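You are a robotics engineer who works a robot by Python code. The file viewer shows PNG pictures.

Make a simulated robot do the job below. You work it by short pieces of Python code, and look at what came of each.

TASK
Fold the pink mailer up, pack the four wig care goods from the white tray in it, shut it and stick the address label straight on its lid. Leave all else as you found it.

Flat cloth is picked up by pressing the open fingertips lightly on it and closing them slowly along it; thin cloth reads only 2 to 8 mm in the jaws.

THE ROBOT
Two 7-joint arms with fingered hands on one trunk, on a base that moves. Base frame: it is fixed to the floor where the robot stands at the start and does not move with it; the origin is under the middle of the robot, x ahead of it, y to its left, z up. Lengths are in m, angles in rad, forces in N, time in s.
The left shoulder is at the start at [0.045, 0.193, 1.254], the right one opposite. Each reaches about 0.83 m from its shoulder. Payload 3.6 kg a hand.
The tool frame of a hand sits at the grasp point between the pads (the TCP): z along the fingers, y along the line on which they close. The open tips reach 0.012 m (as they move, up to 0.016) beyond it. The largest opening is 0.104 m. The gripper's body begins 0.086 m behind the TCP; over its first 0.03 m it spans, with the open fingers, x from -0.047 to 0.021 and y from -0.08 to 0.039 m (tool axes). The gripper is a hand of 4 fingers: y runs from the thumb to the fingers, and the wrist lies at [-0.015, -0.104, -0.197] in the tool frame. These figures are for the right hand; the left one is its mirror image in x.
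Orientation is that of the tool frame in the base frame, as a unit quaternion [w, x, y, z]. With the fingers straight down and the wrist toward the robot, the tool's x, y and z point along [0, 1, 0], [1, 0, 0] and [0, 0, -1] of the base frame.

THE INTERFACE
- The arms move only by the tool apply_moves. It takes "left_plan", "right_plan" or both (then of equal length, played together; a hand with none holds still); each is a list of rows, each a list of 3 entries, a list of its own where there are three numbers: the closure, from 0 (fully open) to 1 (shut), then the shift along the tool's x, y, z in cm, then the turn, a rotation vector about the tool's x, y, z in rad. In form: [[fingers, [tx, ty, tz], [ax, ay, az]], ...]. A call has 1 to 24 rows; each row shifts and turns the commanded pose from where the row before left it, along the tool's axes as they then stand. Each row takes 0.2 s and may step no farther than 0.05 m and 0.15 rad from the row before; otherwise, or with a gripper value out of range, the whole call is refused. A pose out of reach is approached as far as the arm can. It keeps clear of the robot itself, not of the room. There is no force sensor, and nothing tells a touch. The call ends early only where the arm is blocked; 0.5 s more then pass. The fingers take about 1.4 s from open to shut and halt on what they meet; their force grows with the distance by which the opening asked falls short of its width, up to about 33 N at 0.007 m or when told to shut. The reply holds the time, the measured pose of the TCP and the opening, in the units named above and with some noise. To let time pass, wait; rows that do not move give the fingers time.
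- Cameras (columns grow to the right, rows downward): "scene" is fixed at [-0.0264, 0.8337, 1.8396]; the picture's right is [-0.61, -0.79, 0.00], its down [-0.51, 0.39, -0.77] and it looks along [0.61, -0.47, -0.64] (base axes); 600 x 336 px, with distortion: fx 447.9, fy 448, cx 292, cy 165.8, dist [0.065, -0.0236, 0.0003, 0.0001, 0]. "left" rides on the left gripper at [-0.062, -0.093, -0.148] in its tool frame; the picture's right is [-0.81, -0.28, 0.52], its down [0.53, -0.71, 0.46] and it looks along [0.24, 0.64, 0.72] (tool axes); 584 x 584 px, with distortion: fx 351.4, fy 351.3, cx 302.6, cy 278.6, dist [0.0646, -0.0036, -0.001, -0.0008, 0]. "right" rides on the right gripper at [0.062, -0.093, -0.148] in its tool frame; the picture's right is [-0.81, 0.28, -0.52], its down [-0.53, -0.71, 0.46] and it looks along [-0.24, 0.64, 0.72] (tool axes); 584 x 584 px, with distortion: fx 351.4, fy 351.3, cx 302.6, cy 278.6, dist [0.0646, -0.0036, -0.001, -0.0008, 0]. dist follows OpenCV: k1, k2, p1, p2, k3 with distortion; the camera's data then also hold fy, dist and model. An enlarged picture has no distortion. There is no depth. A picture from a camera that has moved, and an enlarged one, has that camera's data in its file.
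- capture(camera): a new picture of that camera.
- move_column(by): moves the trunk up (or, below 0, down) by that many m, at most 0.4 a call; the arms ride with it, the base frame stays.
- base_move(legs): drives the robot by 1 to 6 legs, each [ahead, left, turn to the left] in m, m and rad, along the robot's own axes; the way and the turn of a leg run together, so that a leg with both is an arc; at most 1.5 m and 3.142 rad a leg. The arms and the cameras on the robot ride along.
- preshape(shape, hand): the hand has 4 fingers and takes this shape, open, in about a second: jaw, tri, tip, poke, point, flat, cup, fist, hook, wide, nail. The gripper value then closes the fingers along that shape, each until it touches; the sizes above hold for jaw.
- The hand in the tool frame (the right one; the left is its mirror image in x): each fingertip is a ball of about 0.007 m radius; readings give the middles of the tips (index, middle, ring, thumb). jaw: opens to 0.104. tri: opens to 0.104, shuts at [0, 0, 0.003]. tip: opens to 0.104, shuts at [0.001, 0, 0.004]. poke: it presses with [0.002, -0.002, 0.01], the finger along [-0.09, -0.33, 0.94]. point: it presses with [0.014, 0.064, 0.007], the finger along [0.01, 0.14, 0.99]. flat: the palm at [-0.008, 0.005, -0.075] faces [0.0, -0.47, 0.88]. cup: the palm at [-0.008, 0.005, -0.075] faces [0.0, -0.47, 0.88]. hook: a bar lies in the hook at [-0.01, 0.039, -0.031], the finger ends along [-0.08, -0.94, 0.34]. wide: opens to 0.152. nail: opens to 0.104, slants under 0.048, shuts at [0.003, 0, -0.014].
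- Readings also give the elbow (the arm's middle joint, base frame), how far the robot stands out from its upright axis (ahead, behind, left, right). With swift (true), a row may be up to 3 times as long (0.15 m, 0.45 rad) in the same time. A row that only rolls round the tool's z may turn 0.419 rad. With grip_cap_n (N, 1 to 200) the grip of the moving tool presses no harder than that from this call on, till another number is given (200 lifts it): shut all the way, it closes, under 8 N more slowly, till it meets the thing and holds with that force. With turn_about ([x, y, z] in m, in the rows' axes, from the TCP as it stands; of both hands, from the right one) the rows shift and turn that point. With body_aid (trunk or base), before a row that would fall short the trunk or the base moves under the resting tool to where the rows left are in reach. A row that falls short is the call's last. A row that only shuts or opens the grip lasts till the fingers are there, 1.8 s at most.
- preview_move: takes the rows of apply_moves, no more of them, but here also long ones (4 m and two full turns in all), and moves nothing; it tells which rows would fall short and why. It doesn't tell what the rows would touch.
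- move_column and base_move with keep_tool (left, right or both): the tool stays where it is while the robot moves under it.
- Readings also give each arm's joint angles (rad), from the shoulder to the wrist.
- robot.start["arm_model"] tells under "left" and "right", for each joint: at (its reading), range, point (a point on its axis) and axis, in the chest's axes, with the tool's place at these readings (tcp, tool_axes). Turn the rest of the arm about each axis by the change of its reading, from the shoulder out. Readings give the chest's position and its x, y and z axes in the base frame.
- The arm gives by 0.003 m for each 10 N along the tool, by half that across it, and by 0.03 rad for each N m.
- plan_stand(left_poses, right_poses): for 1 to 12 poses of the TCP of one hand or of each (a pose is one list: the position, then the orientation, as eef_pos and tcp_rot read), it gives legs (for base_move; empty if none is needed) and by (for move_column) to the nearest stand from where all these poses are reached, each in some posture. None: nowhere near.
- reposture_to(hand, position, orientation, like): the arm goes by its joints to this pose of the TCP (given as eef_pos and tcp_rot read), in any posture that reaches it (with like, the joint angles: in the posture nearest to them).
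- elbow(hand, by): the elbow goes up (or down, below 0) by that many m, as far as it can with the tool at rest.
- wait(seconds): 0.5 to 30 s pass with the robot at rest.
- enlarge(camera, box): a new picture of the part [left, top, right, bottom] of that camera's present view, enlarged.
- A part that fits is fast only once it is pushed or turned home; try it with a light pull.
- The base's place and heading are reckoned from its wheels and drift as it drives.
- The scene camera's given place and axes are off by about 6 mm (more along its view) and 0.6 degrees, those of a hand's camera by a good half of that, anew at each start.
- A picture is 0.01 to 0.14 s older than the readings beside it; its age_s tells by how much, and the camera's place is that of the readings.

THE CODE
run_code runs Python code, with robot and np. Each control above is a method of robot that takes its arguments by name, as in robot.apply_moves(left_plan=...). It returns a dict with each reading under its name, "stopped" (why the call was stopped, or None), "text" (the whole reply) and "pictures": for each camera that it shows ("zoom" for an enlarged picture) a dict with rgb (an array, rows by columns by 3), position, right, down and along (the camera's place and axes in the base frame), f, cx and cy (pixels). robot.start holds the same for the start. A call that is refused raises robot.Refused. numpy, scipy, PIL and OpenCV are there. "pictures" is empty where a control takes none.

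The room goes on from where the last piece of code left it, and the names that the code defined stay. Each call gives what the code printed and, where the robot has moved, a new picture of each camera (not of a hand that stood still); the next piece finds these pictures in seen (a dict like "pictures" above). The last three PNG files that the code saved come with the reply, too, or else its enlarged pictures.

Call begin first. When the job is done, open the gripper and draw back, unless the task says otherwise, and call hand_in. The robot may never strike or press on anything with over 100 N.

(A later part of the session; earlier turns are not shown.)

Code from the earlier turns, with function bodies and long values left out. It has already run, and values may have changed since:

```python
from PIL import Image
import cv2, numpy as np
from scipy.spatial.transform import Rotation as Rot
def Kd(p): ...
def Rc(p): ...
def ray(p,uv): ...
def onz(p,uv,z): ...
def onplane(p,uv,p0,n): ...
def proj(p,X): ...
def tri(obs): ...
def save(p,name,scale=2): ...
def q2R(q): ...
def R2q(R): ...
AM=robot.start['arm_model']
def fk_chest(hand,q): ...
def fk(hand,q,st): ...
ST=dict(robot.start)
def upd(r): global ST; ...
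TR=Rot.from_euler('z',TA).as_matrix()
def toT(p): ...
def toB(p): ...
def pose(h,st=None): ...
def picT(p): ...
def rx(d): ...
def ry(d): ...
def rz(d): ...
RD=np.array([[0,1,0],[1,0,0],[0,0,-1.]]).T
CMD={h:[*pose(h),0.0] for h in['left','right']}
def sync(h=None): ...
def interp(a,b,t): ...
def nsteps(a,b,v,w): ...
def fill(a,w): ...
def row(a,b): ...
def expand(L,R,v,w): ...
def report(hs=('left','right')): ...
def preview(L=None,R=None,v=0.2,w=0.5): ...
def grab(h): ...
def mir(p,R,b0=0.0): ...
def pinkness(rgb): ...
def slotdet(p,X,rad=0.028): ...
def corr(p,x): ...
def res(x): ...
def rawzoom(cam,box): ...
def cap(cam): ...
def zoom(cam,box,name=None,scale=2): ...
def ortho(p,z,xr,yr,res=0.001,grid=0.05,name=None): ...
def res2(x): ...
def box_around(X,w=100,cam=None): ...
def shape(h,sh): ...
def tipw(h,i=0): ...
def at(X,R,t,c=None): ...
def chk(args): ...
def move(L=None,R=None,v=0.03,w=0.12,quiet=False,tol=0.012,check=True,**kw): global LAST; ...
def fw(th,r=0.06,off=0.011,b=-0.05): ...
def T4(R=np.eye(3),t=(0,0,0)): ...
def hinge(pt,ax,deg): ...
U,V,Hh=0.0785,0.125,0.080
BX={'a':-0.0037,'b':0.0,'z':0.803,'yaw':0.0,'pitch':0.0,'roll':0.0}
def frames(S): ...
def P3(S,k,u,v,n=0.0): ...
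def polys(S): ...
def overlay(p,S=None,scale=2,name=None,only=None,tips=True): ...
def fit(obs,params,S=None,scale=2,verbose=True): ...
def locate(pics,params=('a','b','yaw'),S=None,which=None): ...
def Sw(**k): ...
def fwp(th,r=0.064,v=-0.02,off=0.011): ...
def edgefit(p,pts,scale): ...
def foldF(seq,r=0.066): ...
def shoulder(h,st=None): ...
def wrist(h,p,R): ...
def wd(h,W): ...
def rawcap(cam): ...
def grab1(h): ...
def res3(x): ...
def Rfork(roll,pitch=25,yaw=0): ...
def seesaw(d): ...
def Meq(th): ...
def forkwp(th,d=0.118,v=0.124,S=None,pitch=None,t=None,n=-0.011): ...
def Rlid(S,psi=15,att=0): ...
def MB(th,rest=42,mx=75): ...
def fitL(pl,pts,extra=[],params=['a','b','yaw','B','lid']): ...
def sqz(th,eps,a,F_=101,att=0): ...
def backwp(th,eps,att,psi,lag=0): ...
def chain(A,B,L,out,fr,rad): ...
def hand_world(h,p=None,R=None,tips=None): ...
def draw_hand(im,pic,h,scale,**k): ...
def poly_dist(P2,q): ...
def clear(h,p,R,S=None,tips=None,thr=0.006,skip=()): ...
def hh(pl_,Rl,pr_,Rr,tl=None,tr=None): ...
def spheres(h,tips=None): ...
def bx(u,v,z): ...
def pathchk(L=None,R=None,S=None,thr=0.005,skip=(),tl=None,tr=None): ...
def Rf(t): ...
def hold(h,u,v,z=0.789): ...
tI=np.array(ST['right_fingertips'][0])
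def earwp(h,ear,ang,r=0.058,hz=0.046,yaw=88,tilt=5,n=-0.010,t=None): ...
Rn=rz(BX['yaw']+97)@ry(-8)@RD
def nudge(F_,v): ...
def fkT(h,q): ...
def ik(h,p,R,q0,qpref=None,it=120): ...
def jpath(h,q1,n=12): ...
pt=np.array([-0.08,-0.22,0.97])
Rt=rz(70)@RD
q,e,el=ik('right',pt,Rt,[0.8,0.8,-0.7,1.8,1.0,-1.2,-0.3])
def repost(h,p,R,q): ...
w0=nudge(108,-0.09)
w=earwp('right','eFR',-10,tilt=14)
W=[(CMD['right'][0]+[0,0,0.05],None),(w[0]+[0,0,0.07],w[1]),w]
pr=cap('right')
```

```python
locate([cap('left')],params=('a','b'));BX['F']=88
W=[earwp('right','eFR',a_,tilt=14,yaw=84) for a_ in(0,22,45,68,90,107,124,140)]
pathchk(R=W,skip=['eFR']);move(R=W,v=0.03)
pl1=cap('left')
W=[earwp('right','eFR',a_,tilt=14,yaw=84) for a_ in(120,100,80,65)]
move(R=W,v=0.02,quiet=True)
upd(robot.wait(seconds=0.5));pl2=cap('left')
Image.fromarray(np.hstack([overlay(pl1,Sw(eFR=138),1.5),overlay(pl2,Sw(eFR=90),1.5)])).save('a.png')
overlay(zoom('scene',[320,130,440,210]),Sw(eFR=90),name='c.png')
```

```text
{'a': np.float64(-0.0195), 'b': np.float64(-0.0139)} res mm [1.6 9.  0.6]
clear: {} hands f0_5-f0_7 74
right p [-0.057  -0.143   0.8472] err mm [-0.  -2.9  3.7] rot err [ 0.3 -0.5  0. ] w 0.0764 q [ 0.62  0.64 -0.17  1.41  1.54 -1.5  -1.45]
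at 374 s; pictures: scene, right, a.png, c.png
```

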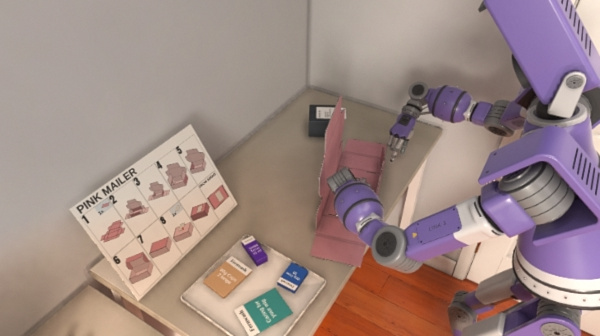

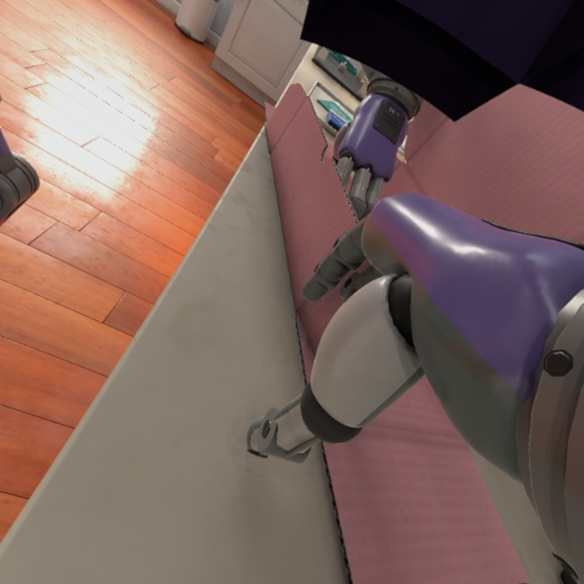

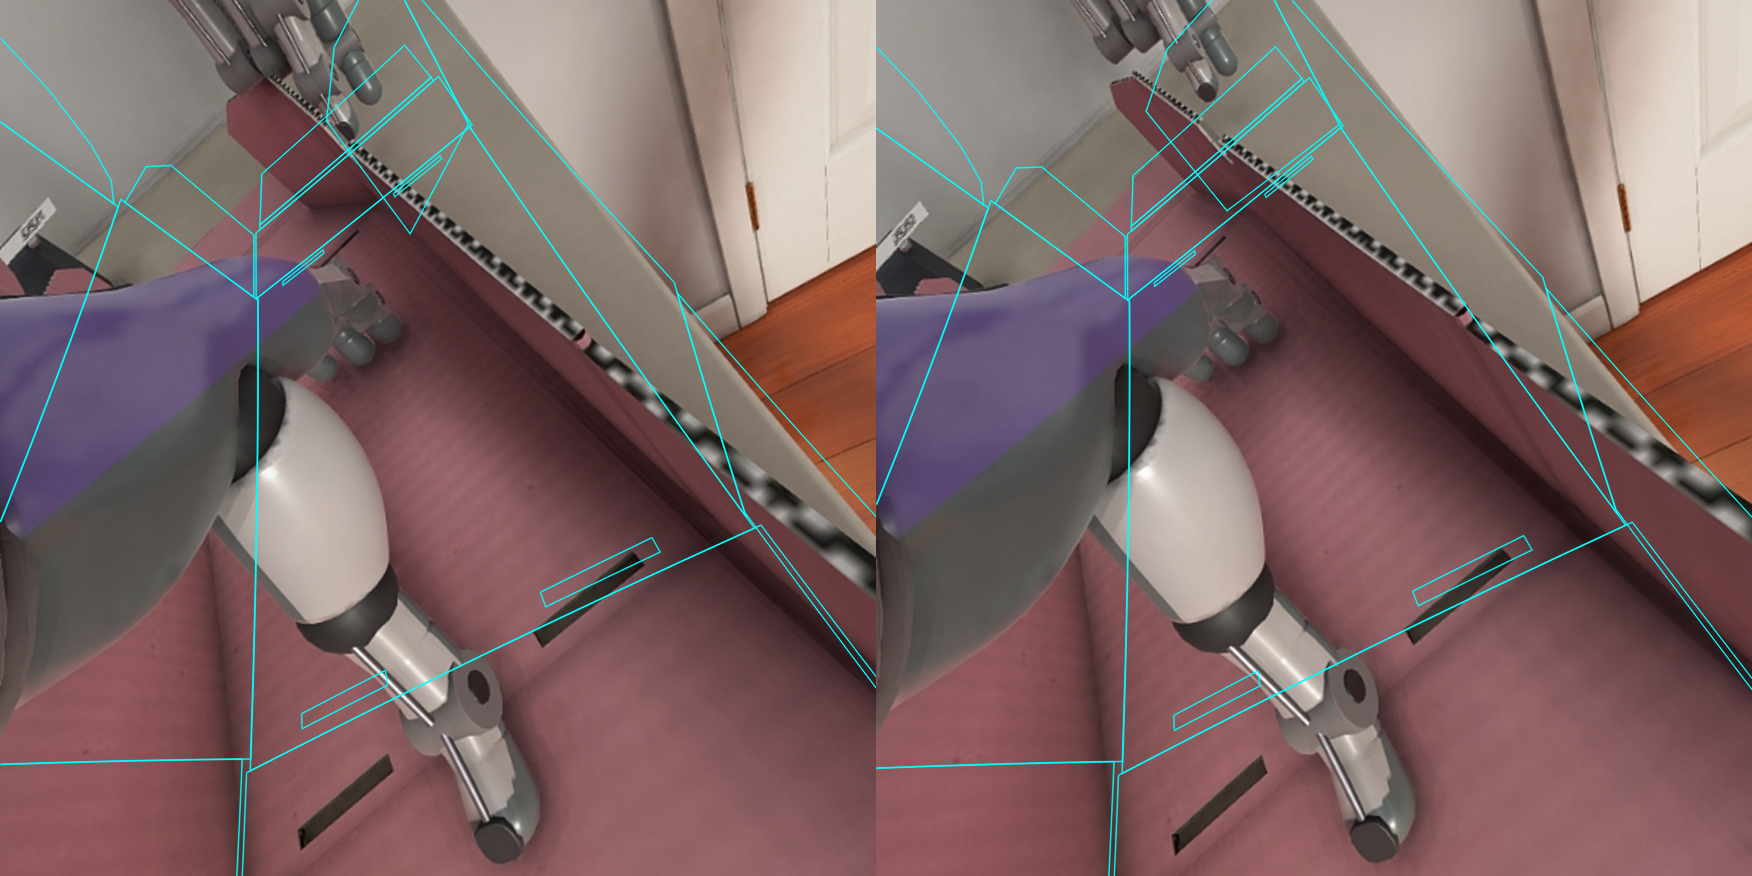

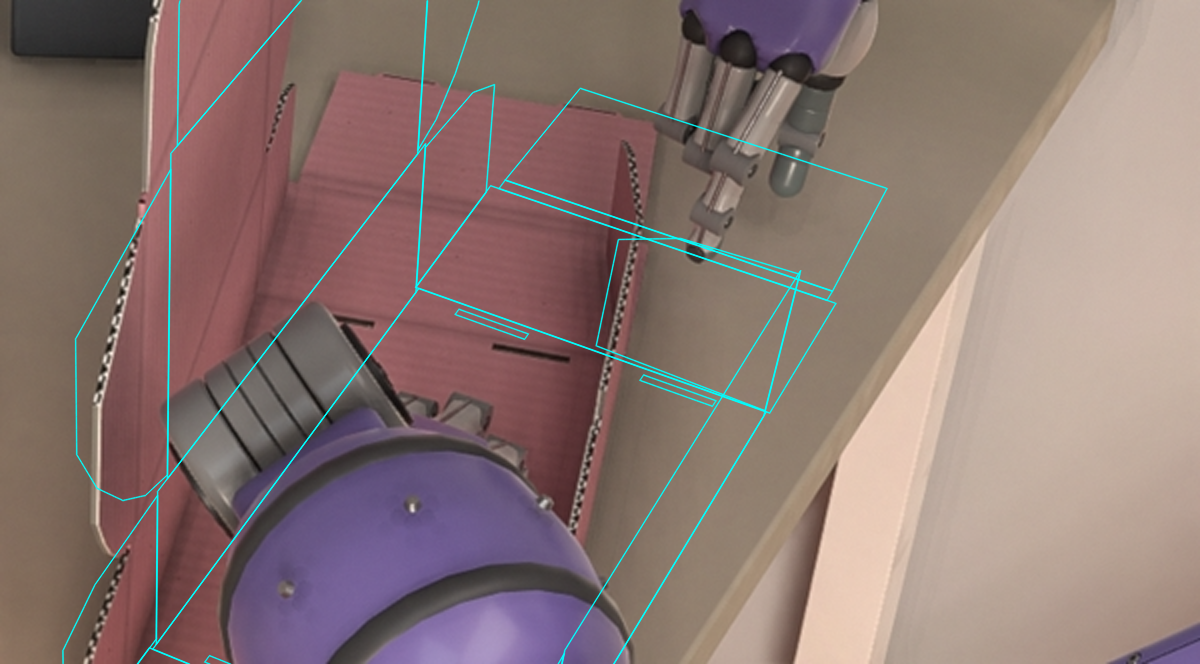

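```python
move(R=[(CMD['right'][0]+[-0.03,-0.03,0.01],None),(CMD['right'][0]+[-0.02,-0.08,0.10],rz(65)@RD)],quiet=True)
p=CMD['left'][0]
move(L=[(p+[-0.004,0,0.02],None),(p+[-0.02,0,0.13],None),((-0.05,0.20,0.98),rz(-62)@RD)],quiet=True)
pl=cap('left');pr=cap('right')
BX.update(yaw=14,a=0.0,b=-0.004,F=90,eFR=10)
overlay(pl,name='a.png',scale=1.5);overlay(pr,name='b.png',scale=1.5)
```

```text
at 379 s; pictures: scene, right, left, a.png, b.png
```

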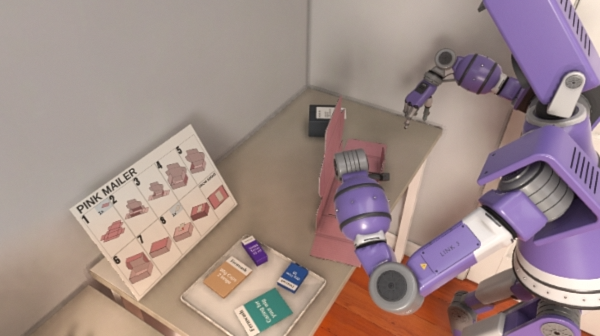

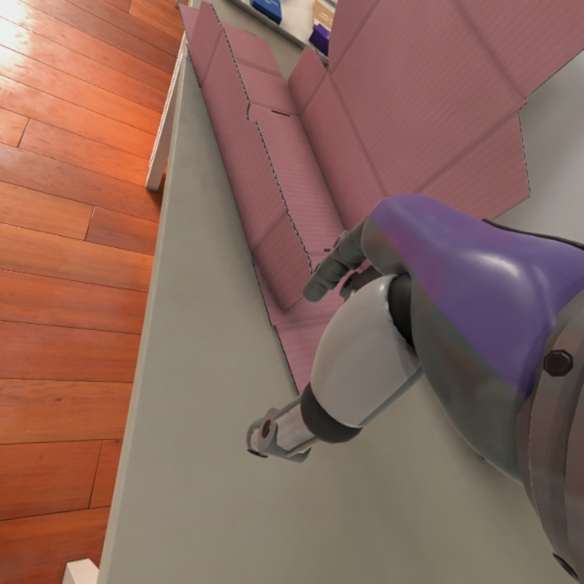

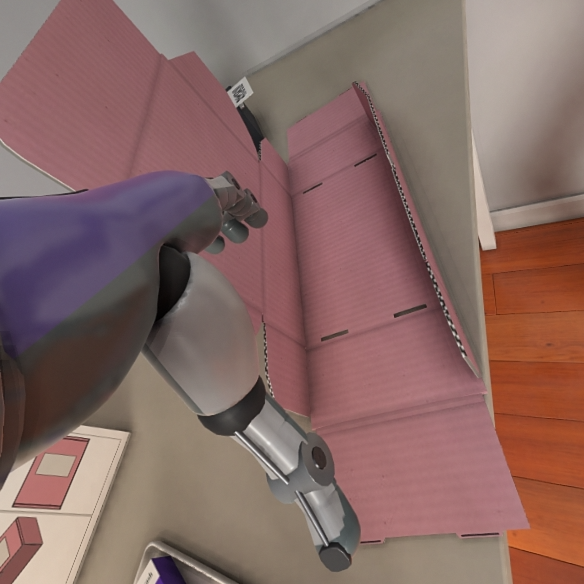

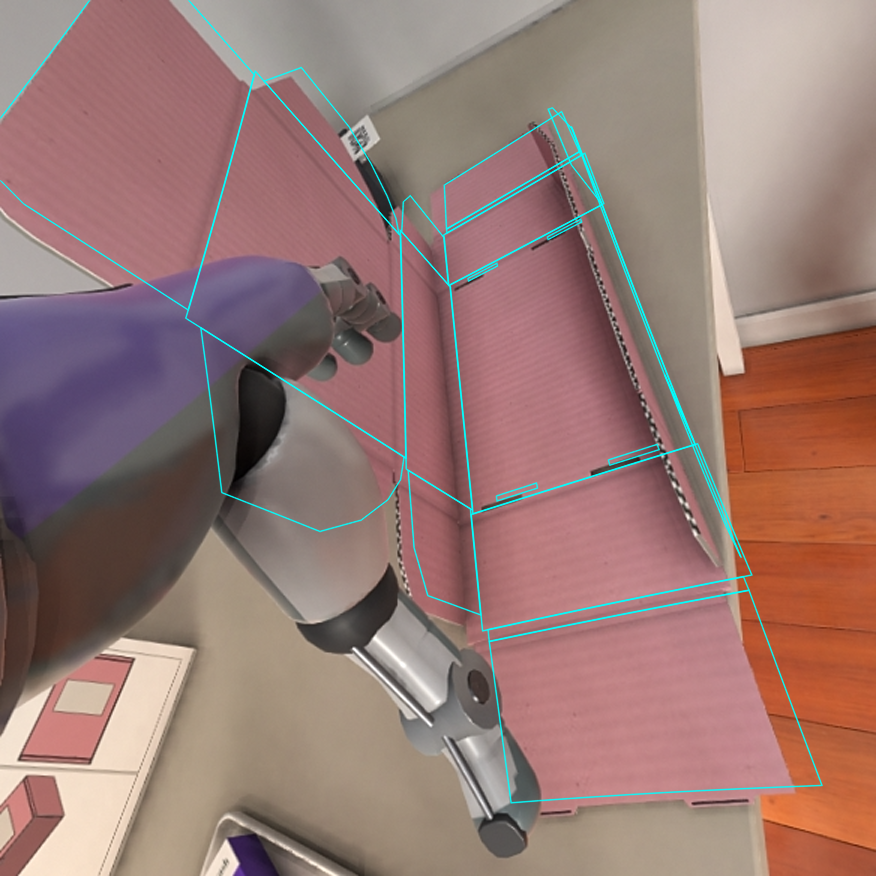

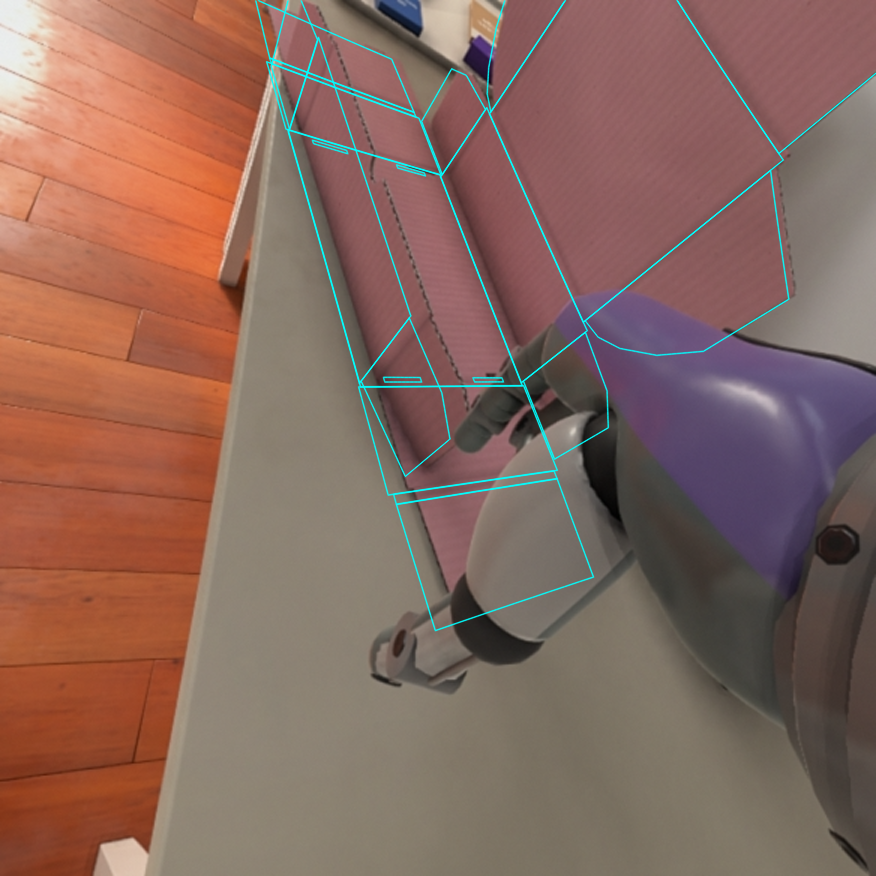

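```python
BX.update(a=0.008,b=0.0,F=95);locate([pl])
def holdT(h,u,v,z,S=None,lean=0,dy=0):
    S=S or BX;R=rz(S['yaw']+dy)@ry(lean)@rz(-88.8 if h=='left' else 88.5)@RD@rx(-0.3 if h=='left' else -1.0)
    t=np.array([-0.004 if h=='left' else 0.004,0,-0.0135]);X=np.array([*P3(S,'base',u,v)[:2],z])
    return at(X,R,t)
S2=Sw(a=-0.015,b=-0.005,yaw=0)
W=[holdT('left',-0.03,0.10,0.95,lean=4),holdT('left',-0.035,0.03,0.92,lean=6),holdT('left',-0.04,0.03,0.818,lean=10),holdT('left',-0.062,0.03,0.818,lean=10)]
pathchk(L=W);move(L=W,quiet=True)
move(L=holdT('left',-0.0675,0.03,0.818,S2,lean=10),v=0.006,w=0.04)
print([np.round(tipw('left',i),4) for i in range(4)])
BX.update(a=-0.015,b=-0.005,yaw=0)
pl=cap('left');pr=cap('right');overlay(pl,name='a.png',scale=1.5);overlay(pr,name='b.png',scale=1.5)
```

```text
{'a': np.float64(0.0117), 'b': np.float64(0.0035), 'yaw': np.float64(14.488)} res mm [1.3 2.5 0.7 2.1]
clear: {'l:F': (5.0, 'f0_0', '18/18')} hands f0_7-f0_5 184
left p [-0.0813  0.0242  0.8048] err mm [-0.4 -0.8  0.8] rot err [ 0.2 -0.1 -0.1] w 0.1507 q [ 0.98  0.23 -0.97  1.34  1.22 -1.21 -0.77]
[array([-0.0836, -0.059 ,  0.819 ]), array([-0.0665, -0.0584,  0.8159]), array([-0.0494, -0.0586,  0.817 ]), array([-0.0803,  0.1075,  0.8193])]
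at 383 s; pictures: scene, left, a.png, b.png
```

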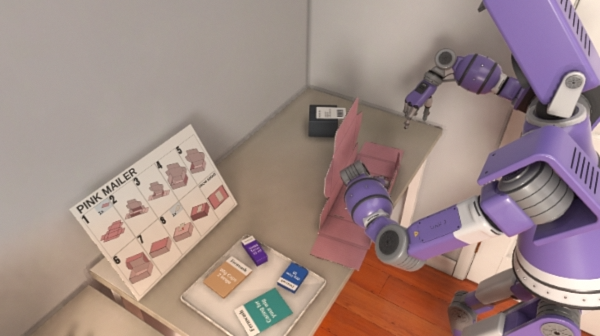

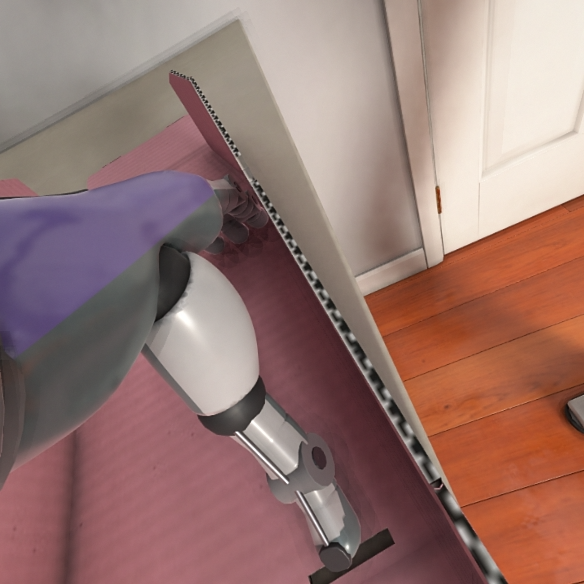

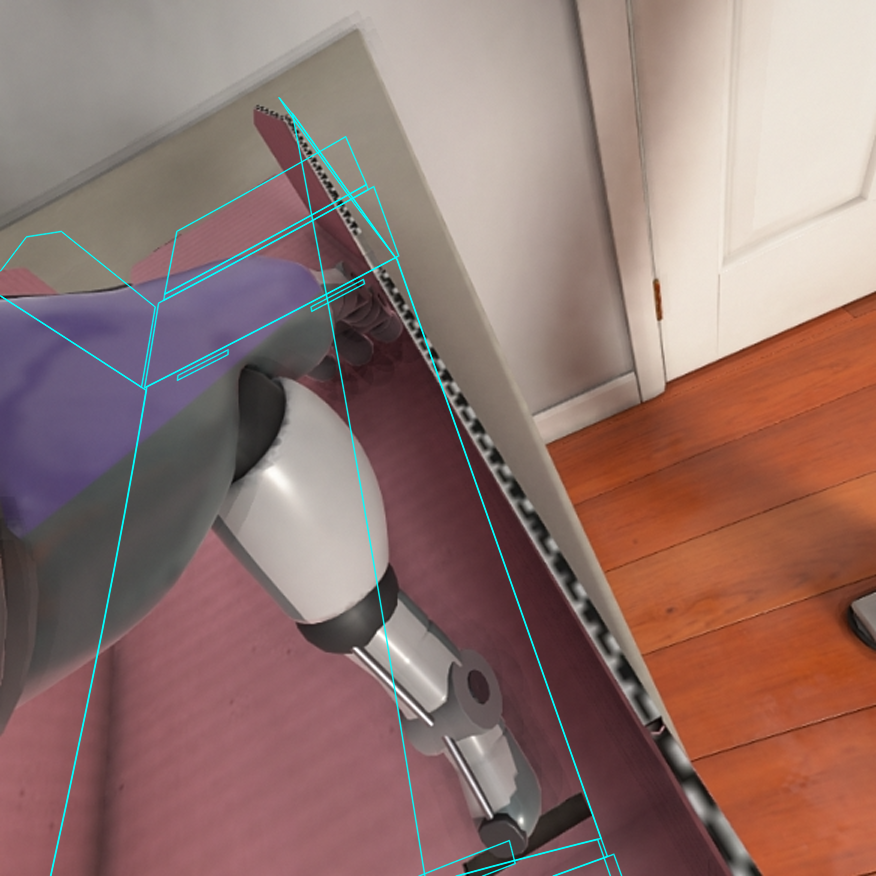

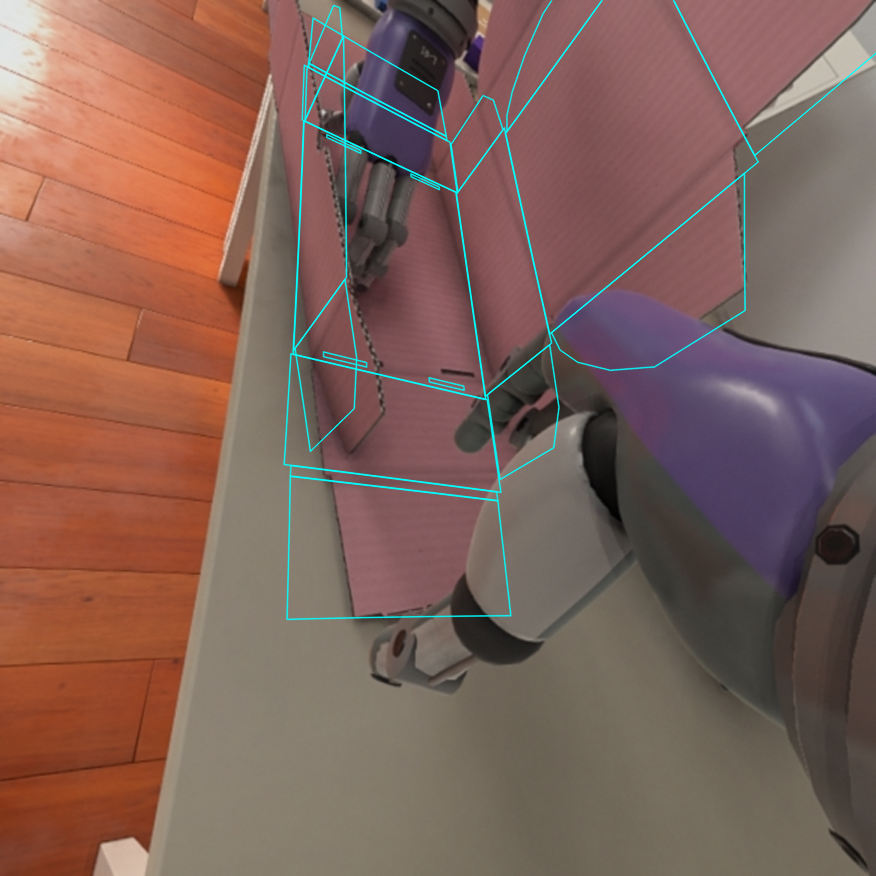

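```python
p=CMD['left'][0].copy()
move(L=[(p+[0.018,0,0],None),(p+[0.022,-0.05,0],None)],v=0.012,quiet=True)
move(L=(p+[-0.014,-0.05,0],None),v=0.006)
move(L=[(p+[0.01,-0.05,0.0],None),(p+[0.02,-0.03,0.12],None),((-0.05,0.19,0.98),rz(-62)@RD)],quiet=True)
pl=cap('left');BX.update(a=-0.027,b=0.003,yaw=2,F=92)
locate([pl]);overlay(pl,name='a.png',scale=1.5)
```

```text
left p [-0.0936 -0.027   0.8071] err mm [ 1.3 -2.   3.1] rot err [ 0.2  0.  -0. ] w 0.1519 q [ 1.    0.13 -1.03  1.31  1.16 -1.17 -0.69]
{'a': np.float64(-0.0339), 'b': np.float64(-0.0015), 'yaw': np.float64(4.1965)} res mm [0.3 1.7 1.4]
at 390 s; pictures: scene, left, a.png
```

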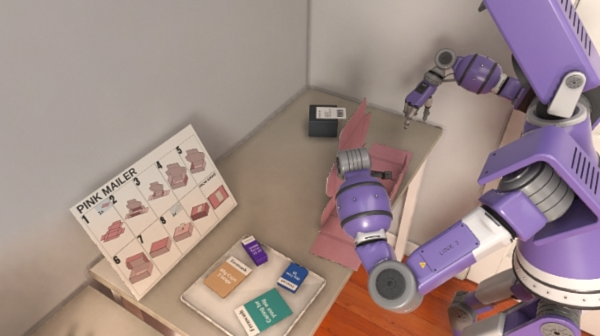

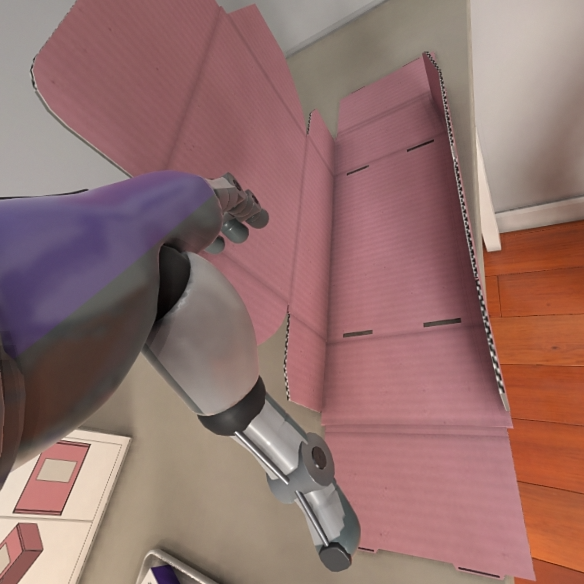

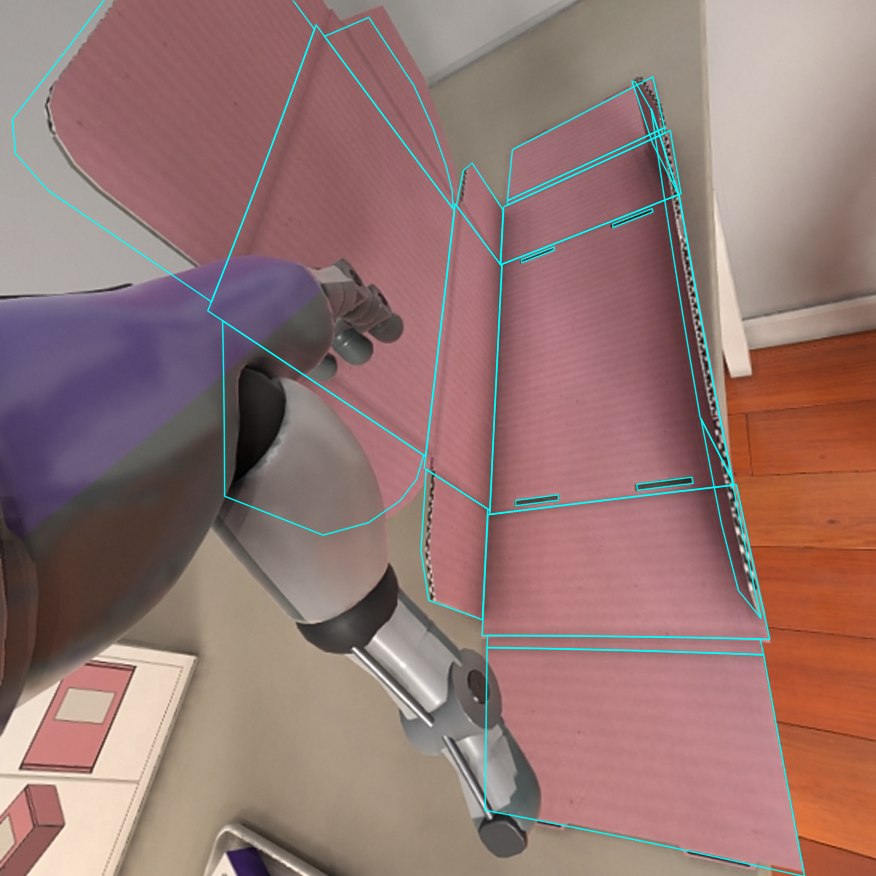

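```python
BX.update(F=88,B=89.5,eFR=10)
r=upd(robot.move_column(by=-0.08,keep_tool='both'));print(shoulder('left'),shoulder('right'),ST['chest axes'],ST['trunk travel left (down, up)'])
r=upd(robot.base_move(legs=[[0.05,0,0]],keep_tool='both'));print(shoulder('left'),shoulder('right'),ST['stands out'])
report();sync();print(toT(ST['right_elbow']),toT(ST['left_elbow']))
pl=cap('left');locate([pl])
```

```text
[-0.4155  0.2809  1.1659] [-0.417  -0.1043  1.1659] [[0.8232, 0.3121, -0.4742], [-0.3545, 0.935, 0.0], [0.4434, 0.1681, 0.8804]] [-0.399, 0.137]
[-0.3668  0.2802  1.1658] [-0.3685 -0.105   1.1658] [0.462, 0.26, 0.486, 0.572]
left p [-0.0495  0.189   0.982 ] err mm [ 0.5 -1.   2. ] rot err [-0.1 -0.2  0. ] w 0.1513 q [ 1.22  0.82 -0.51  2.37  1.33 -1.55  0.09]
right p [-0.0739 -0.292   0.9445] err mm [-1.3 -0.5  0.9] rot err [-0.4  0.3  0.1] w 0.0743 q [ 0.34  1.06  0.53  1.92  1.72 -1.68 -0.9 ]
[-0.3653 -0.3828  1.0226] [-0.198   0.4991  1.0145]
{'a': np.float64(-0.0339), 'b': np.float64(-0.0013), 'yaw': np.float64(4.254)} res mm [0.3 1.8 1.4]
at 394 s; pictures: scene
```

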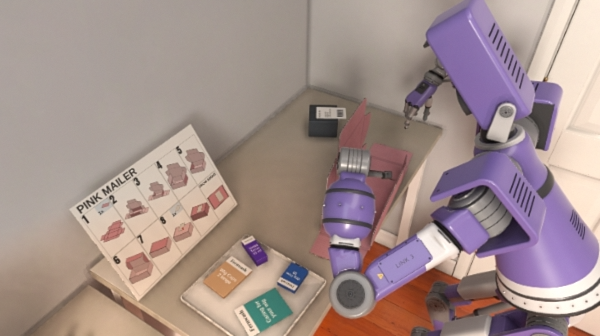

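```python
W=[holdT('left',-0.04,0.10,0.95,lean=2),holdT('left',-0.045,0.03,0.91,lean=2),holdT('left',-0.05,0.03,0.82,lean=2),holdT('left',-0.0615,0.03,0.816,lean=2)]
pathchk(L=W);move(L=W,quiet=True)
move(L=holdT('left',-0.0615,0.03,0.8015,lean=2),v=0.008)
print([np.round(tipw('left',i),4) for i in range(4)])
EK=dict(tilt=6,yaw=78,hz=0.056)
w=earwp('right','eFR',-3,**EK)
W=[(w[0]+[0,0,0.07],w[1]),w]
pathchk(R=W);wd('right',W);move(R=W)
pl=cap('left');overlay(pl,name='a.png',scale=1.5);ps=zoom('scene',[330,110,450,200]);im=overlay(ps);Image.fromarray(draw_hand(im,ps,'right',2)).save('c.png')
```

```text
clear: {} hands f1_5-f0_5 179
left p [-0.0951  0.0254  0.7948] err mm [-1.1  1.   6.9] rot err [-0.6 -0.5 -0.1] w 0.1515 q [ 1.03  0.43 -1.04  2.04  0.92 -1.25 -0.26]
[array([-0.0932, -0.0565,  0.8102]), array([-0.0762, -0.057 ,  0.8109]), array([-0.0592, -0.0547,  0.8127]), array([-0.1021,  0.1091,  0.8093])]
clear: {} hands f1_5-f0_7 123
right wrist [-0.121 -0.355  1.112] dist 0.358
right wrist [-0.121 -0.355  1.042] dist 0.375
right p [-0.1187 -0.2284  0.8575] err mm [0.5 0.7 0.1] rot err [ 0.3 -0.1 -0. ] w 0.074 q [ 0.17  0.89  0.44  2.    1.72 -1.62 -1.23]
at 399 s; pictures: scene, right, left, a.png, c.png
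```

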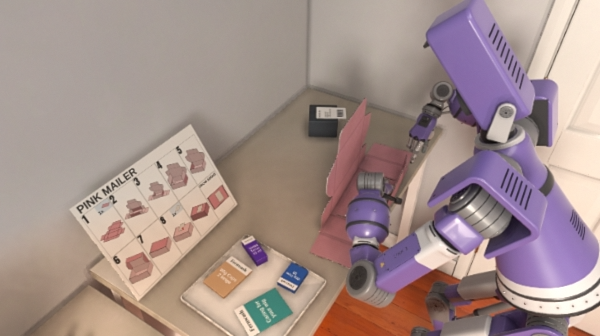

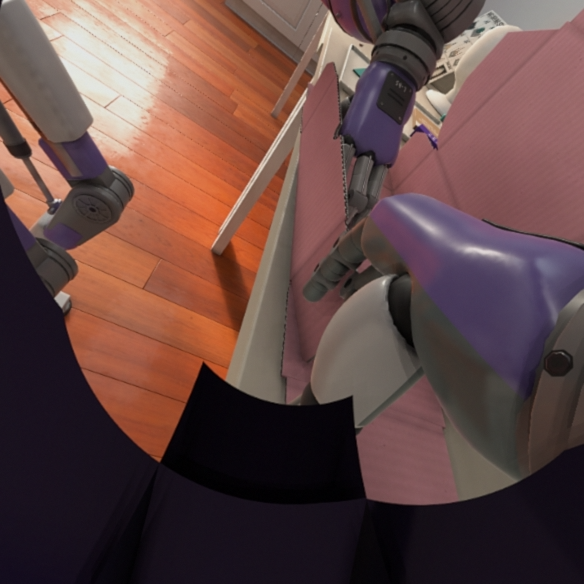

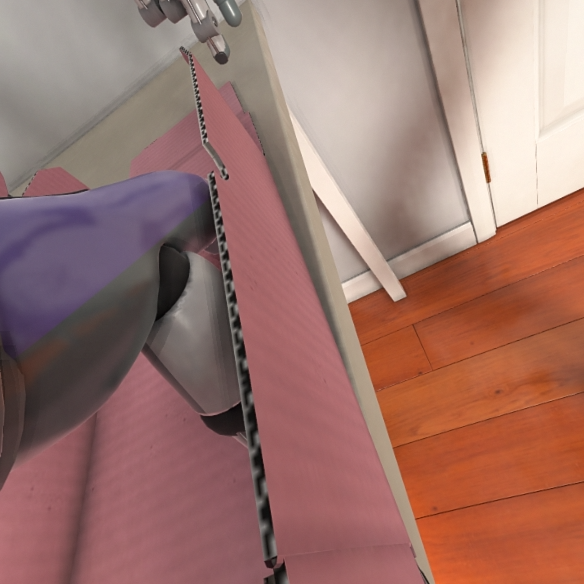

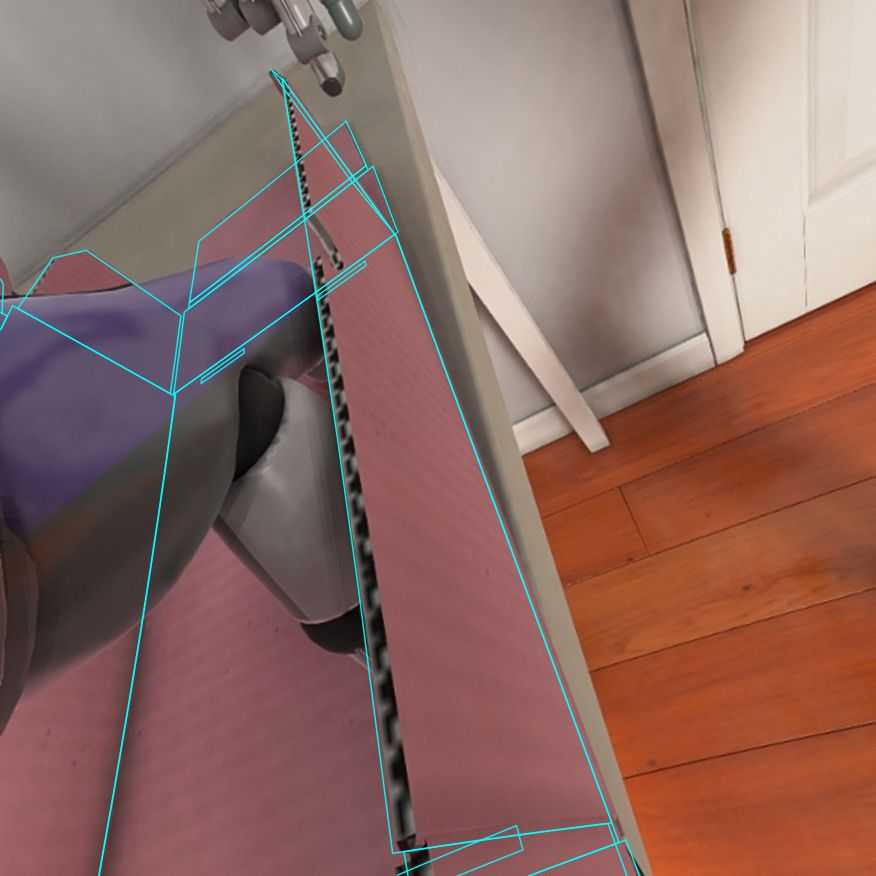

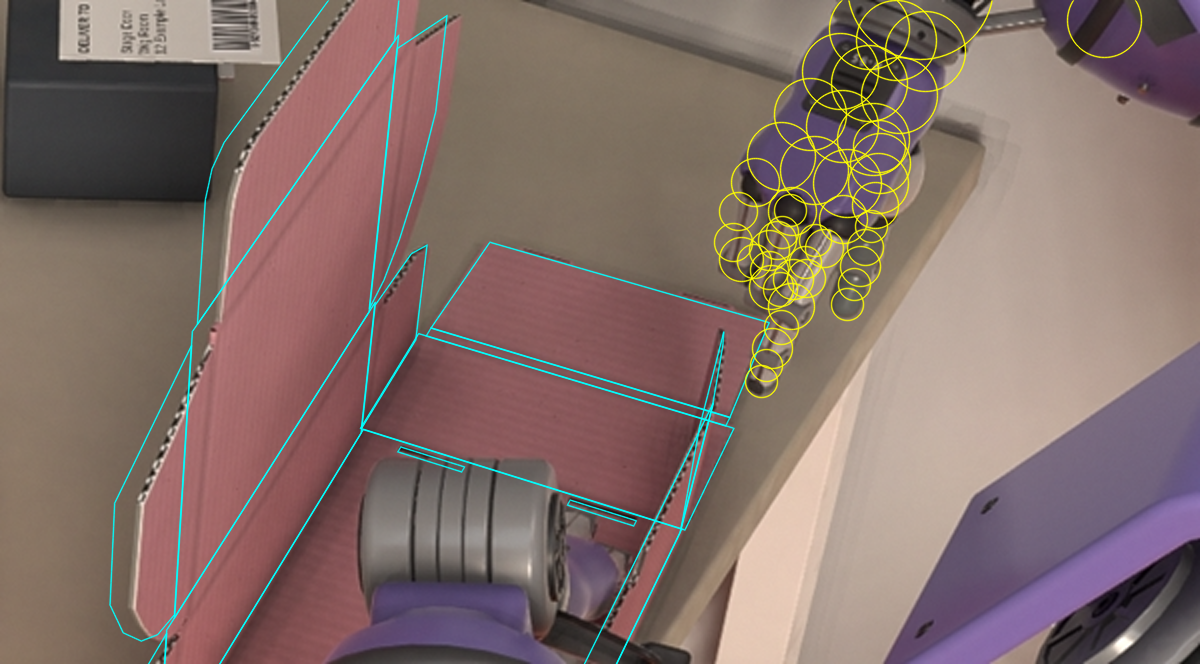

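```python
W=[earwp('right','eFR',a_,**EK) for a_ in(20,45,68,90)]
move(R=W,v=0.03)
pl=cap('left');ps=zoom('scene',[330,110,450,200])
print(ST['right_fingertips'])
overlay(pl,Sw(eFR=90),name='a.png',scale=1.5);overlay(ps,Sw(eFR=90),name='c.png')
```

```text
right p [-0.052  -0.1766  0.8615] err mm [-0.  -0.   1.6] rot err [ 0.2 -0.1 -0. ] w 0.0757 q [ 0.55  0.9   0.05  1.93  1.64 -1.55 -1.08]
[[-0.0002, 0.0431, 0.004], [-0.0093, -0.0046, -0.0467], [-0.0251, -0.007, -0.0554], [0.0008, -0.0451, 0.0033]]
at 400 s; pictures: scene, right, a.png, c.png
```

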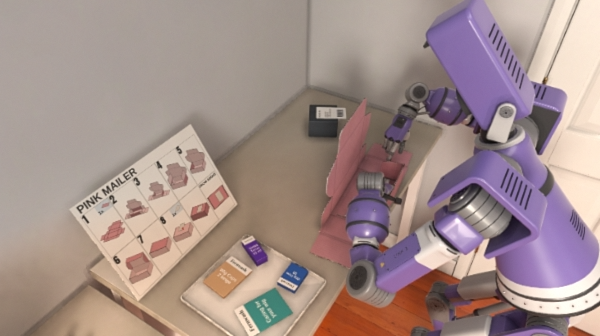

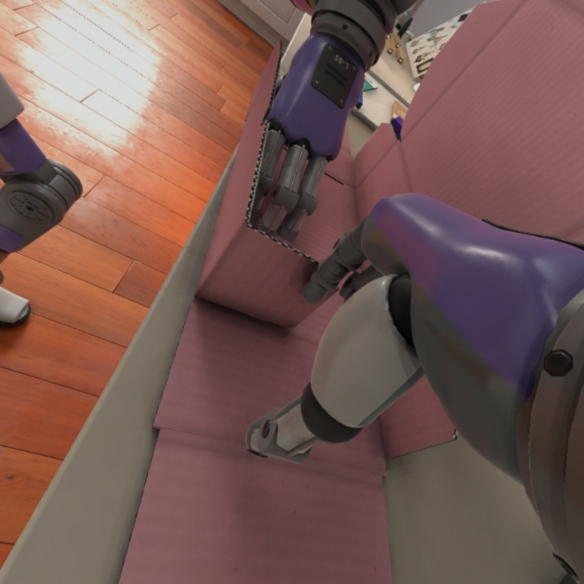

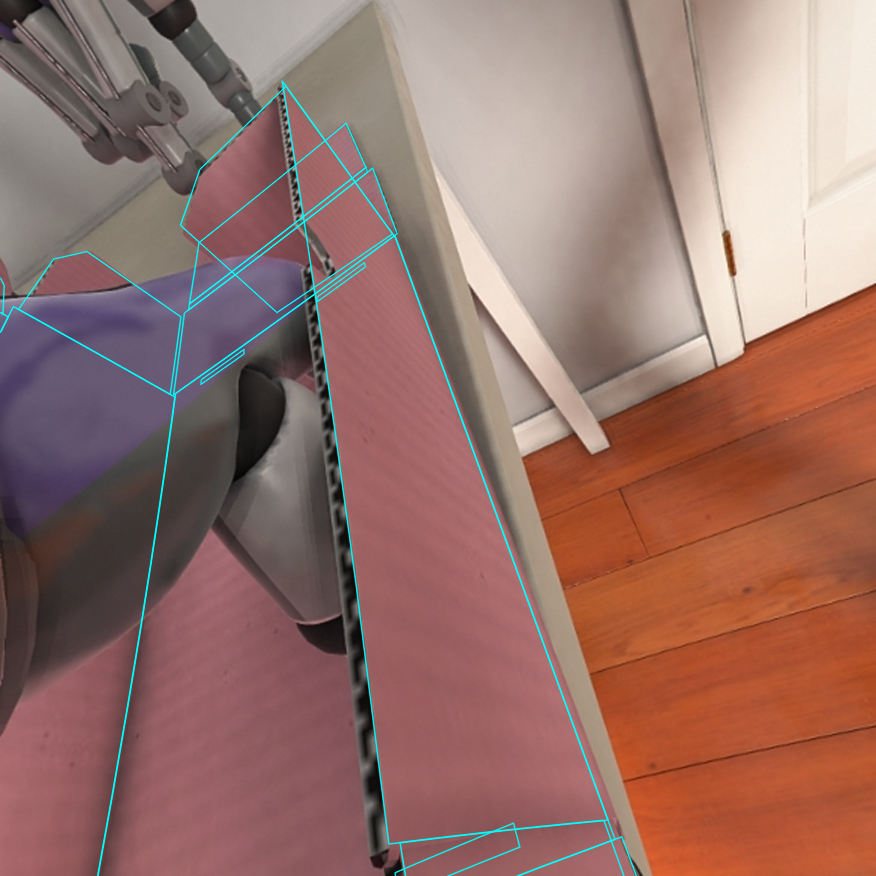

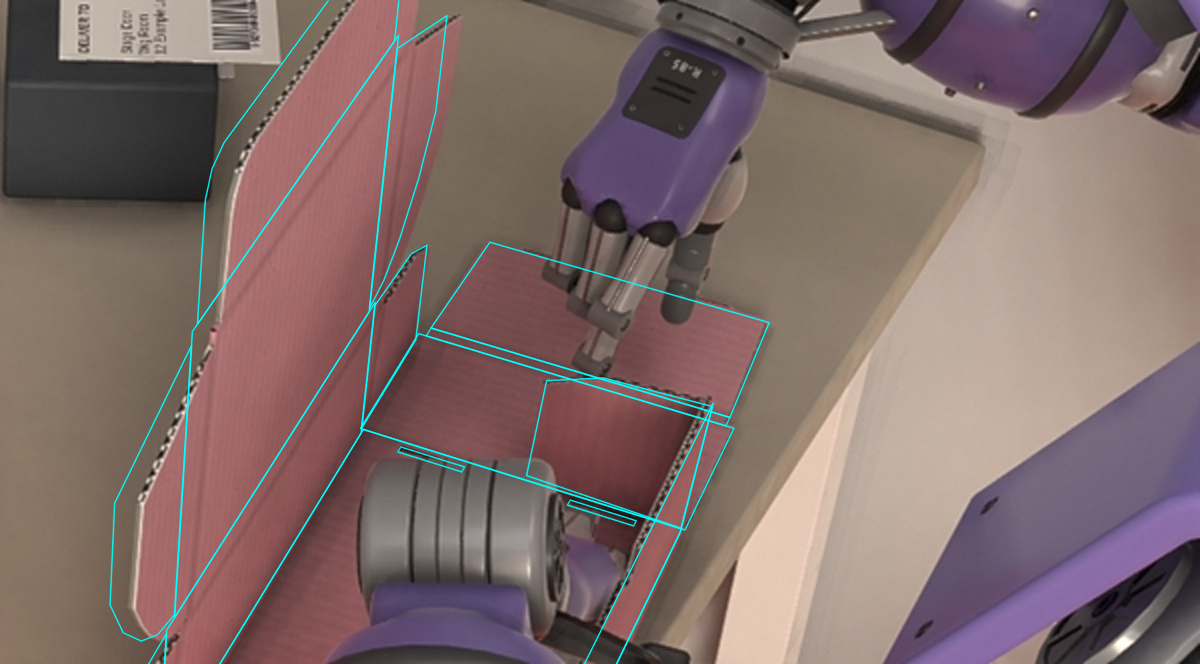

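```python
W=[earwp('right','eFR',a_,**EK) for a_ in(107,124,139)]
print(clear('left',*pose('left'),Sw(eFR=138),thr=0.01,skip=['base','F']));pathchk(R=W,skip=['eFR'])
move(R=W,v=0.03)
pr1=cap('right');ps1=zoom('scene',[330,110,450,200])
move(R=[earwp('right','eFR',a_,**EK) for a_ in(120,100,80,65)],v=0.02,quiet=True)
upd(robot.wait(seconds=0.5));pr2=cap('right');ps2=zoom('scene',[330,110,450,200])
Image.fromarray(np.hstack([overlay(pr1,Sw(eFR=137),1.5),overlay(pr2,Sw(eFR=90),1.5)])).save('a.png')
Image.fromarray(np.vstack([overlay(ps1,Sw(eFR=137)),overlay(ps2,Sw(eFR=90))])).save('c.png')
```

```text
['oL/t_8 6', 'eFR/f2_7 5', 'eFR/f2_6 8', 'table/t_8 1']
clear: {} hands f1_3-f0_7 33
right p [-0.0678 -0.1312  0.8593] err mm [ 0.  -0.8 -0.1] rot err [ 0.2 -0.2 -0.1] w 0.0724 q [ 0.52  0.86  0.    2.07  1.57 -1.49 -0.95]
at 403 s; pictures: scene, right, a.png, c.png
```

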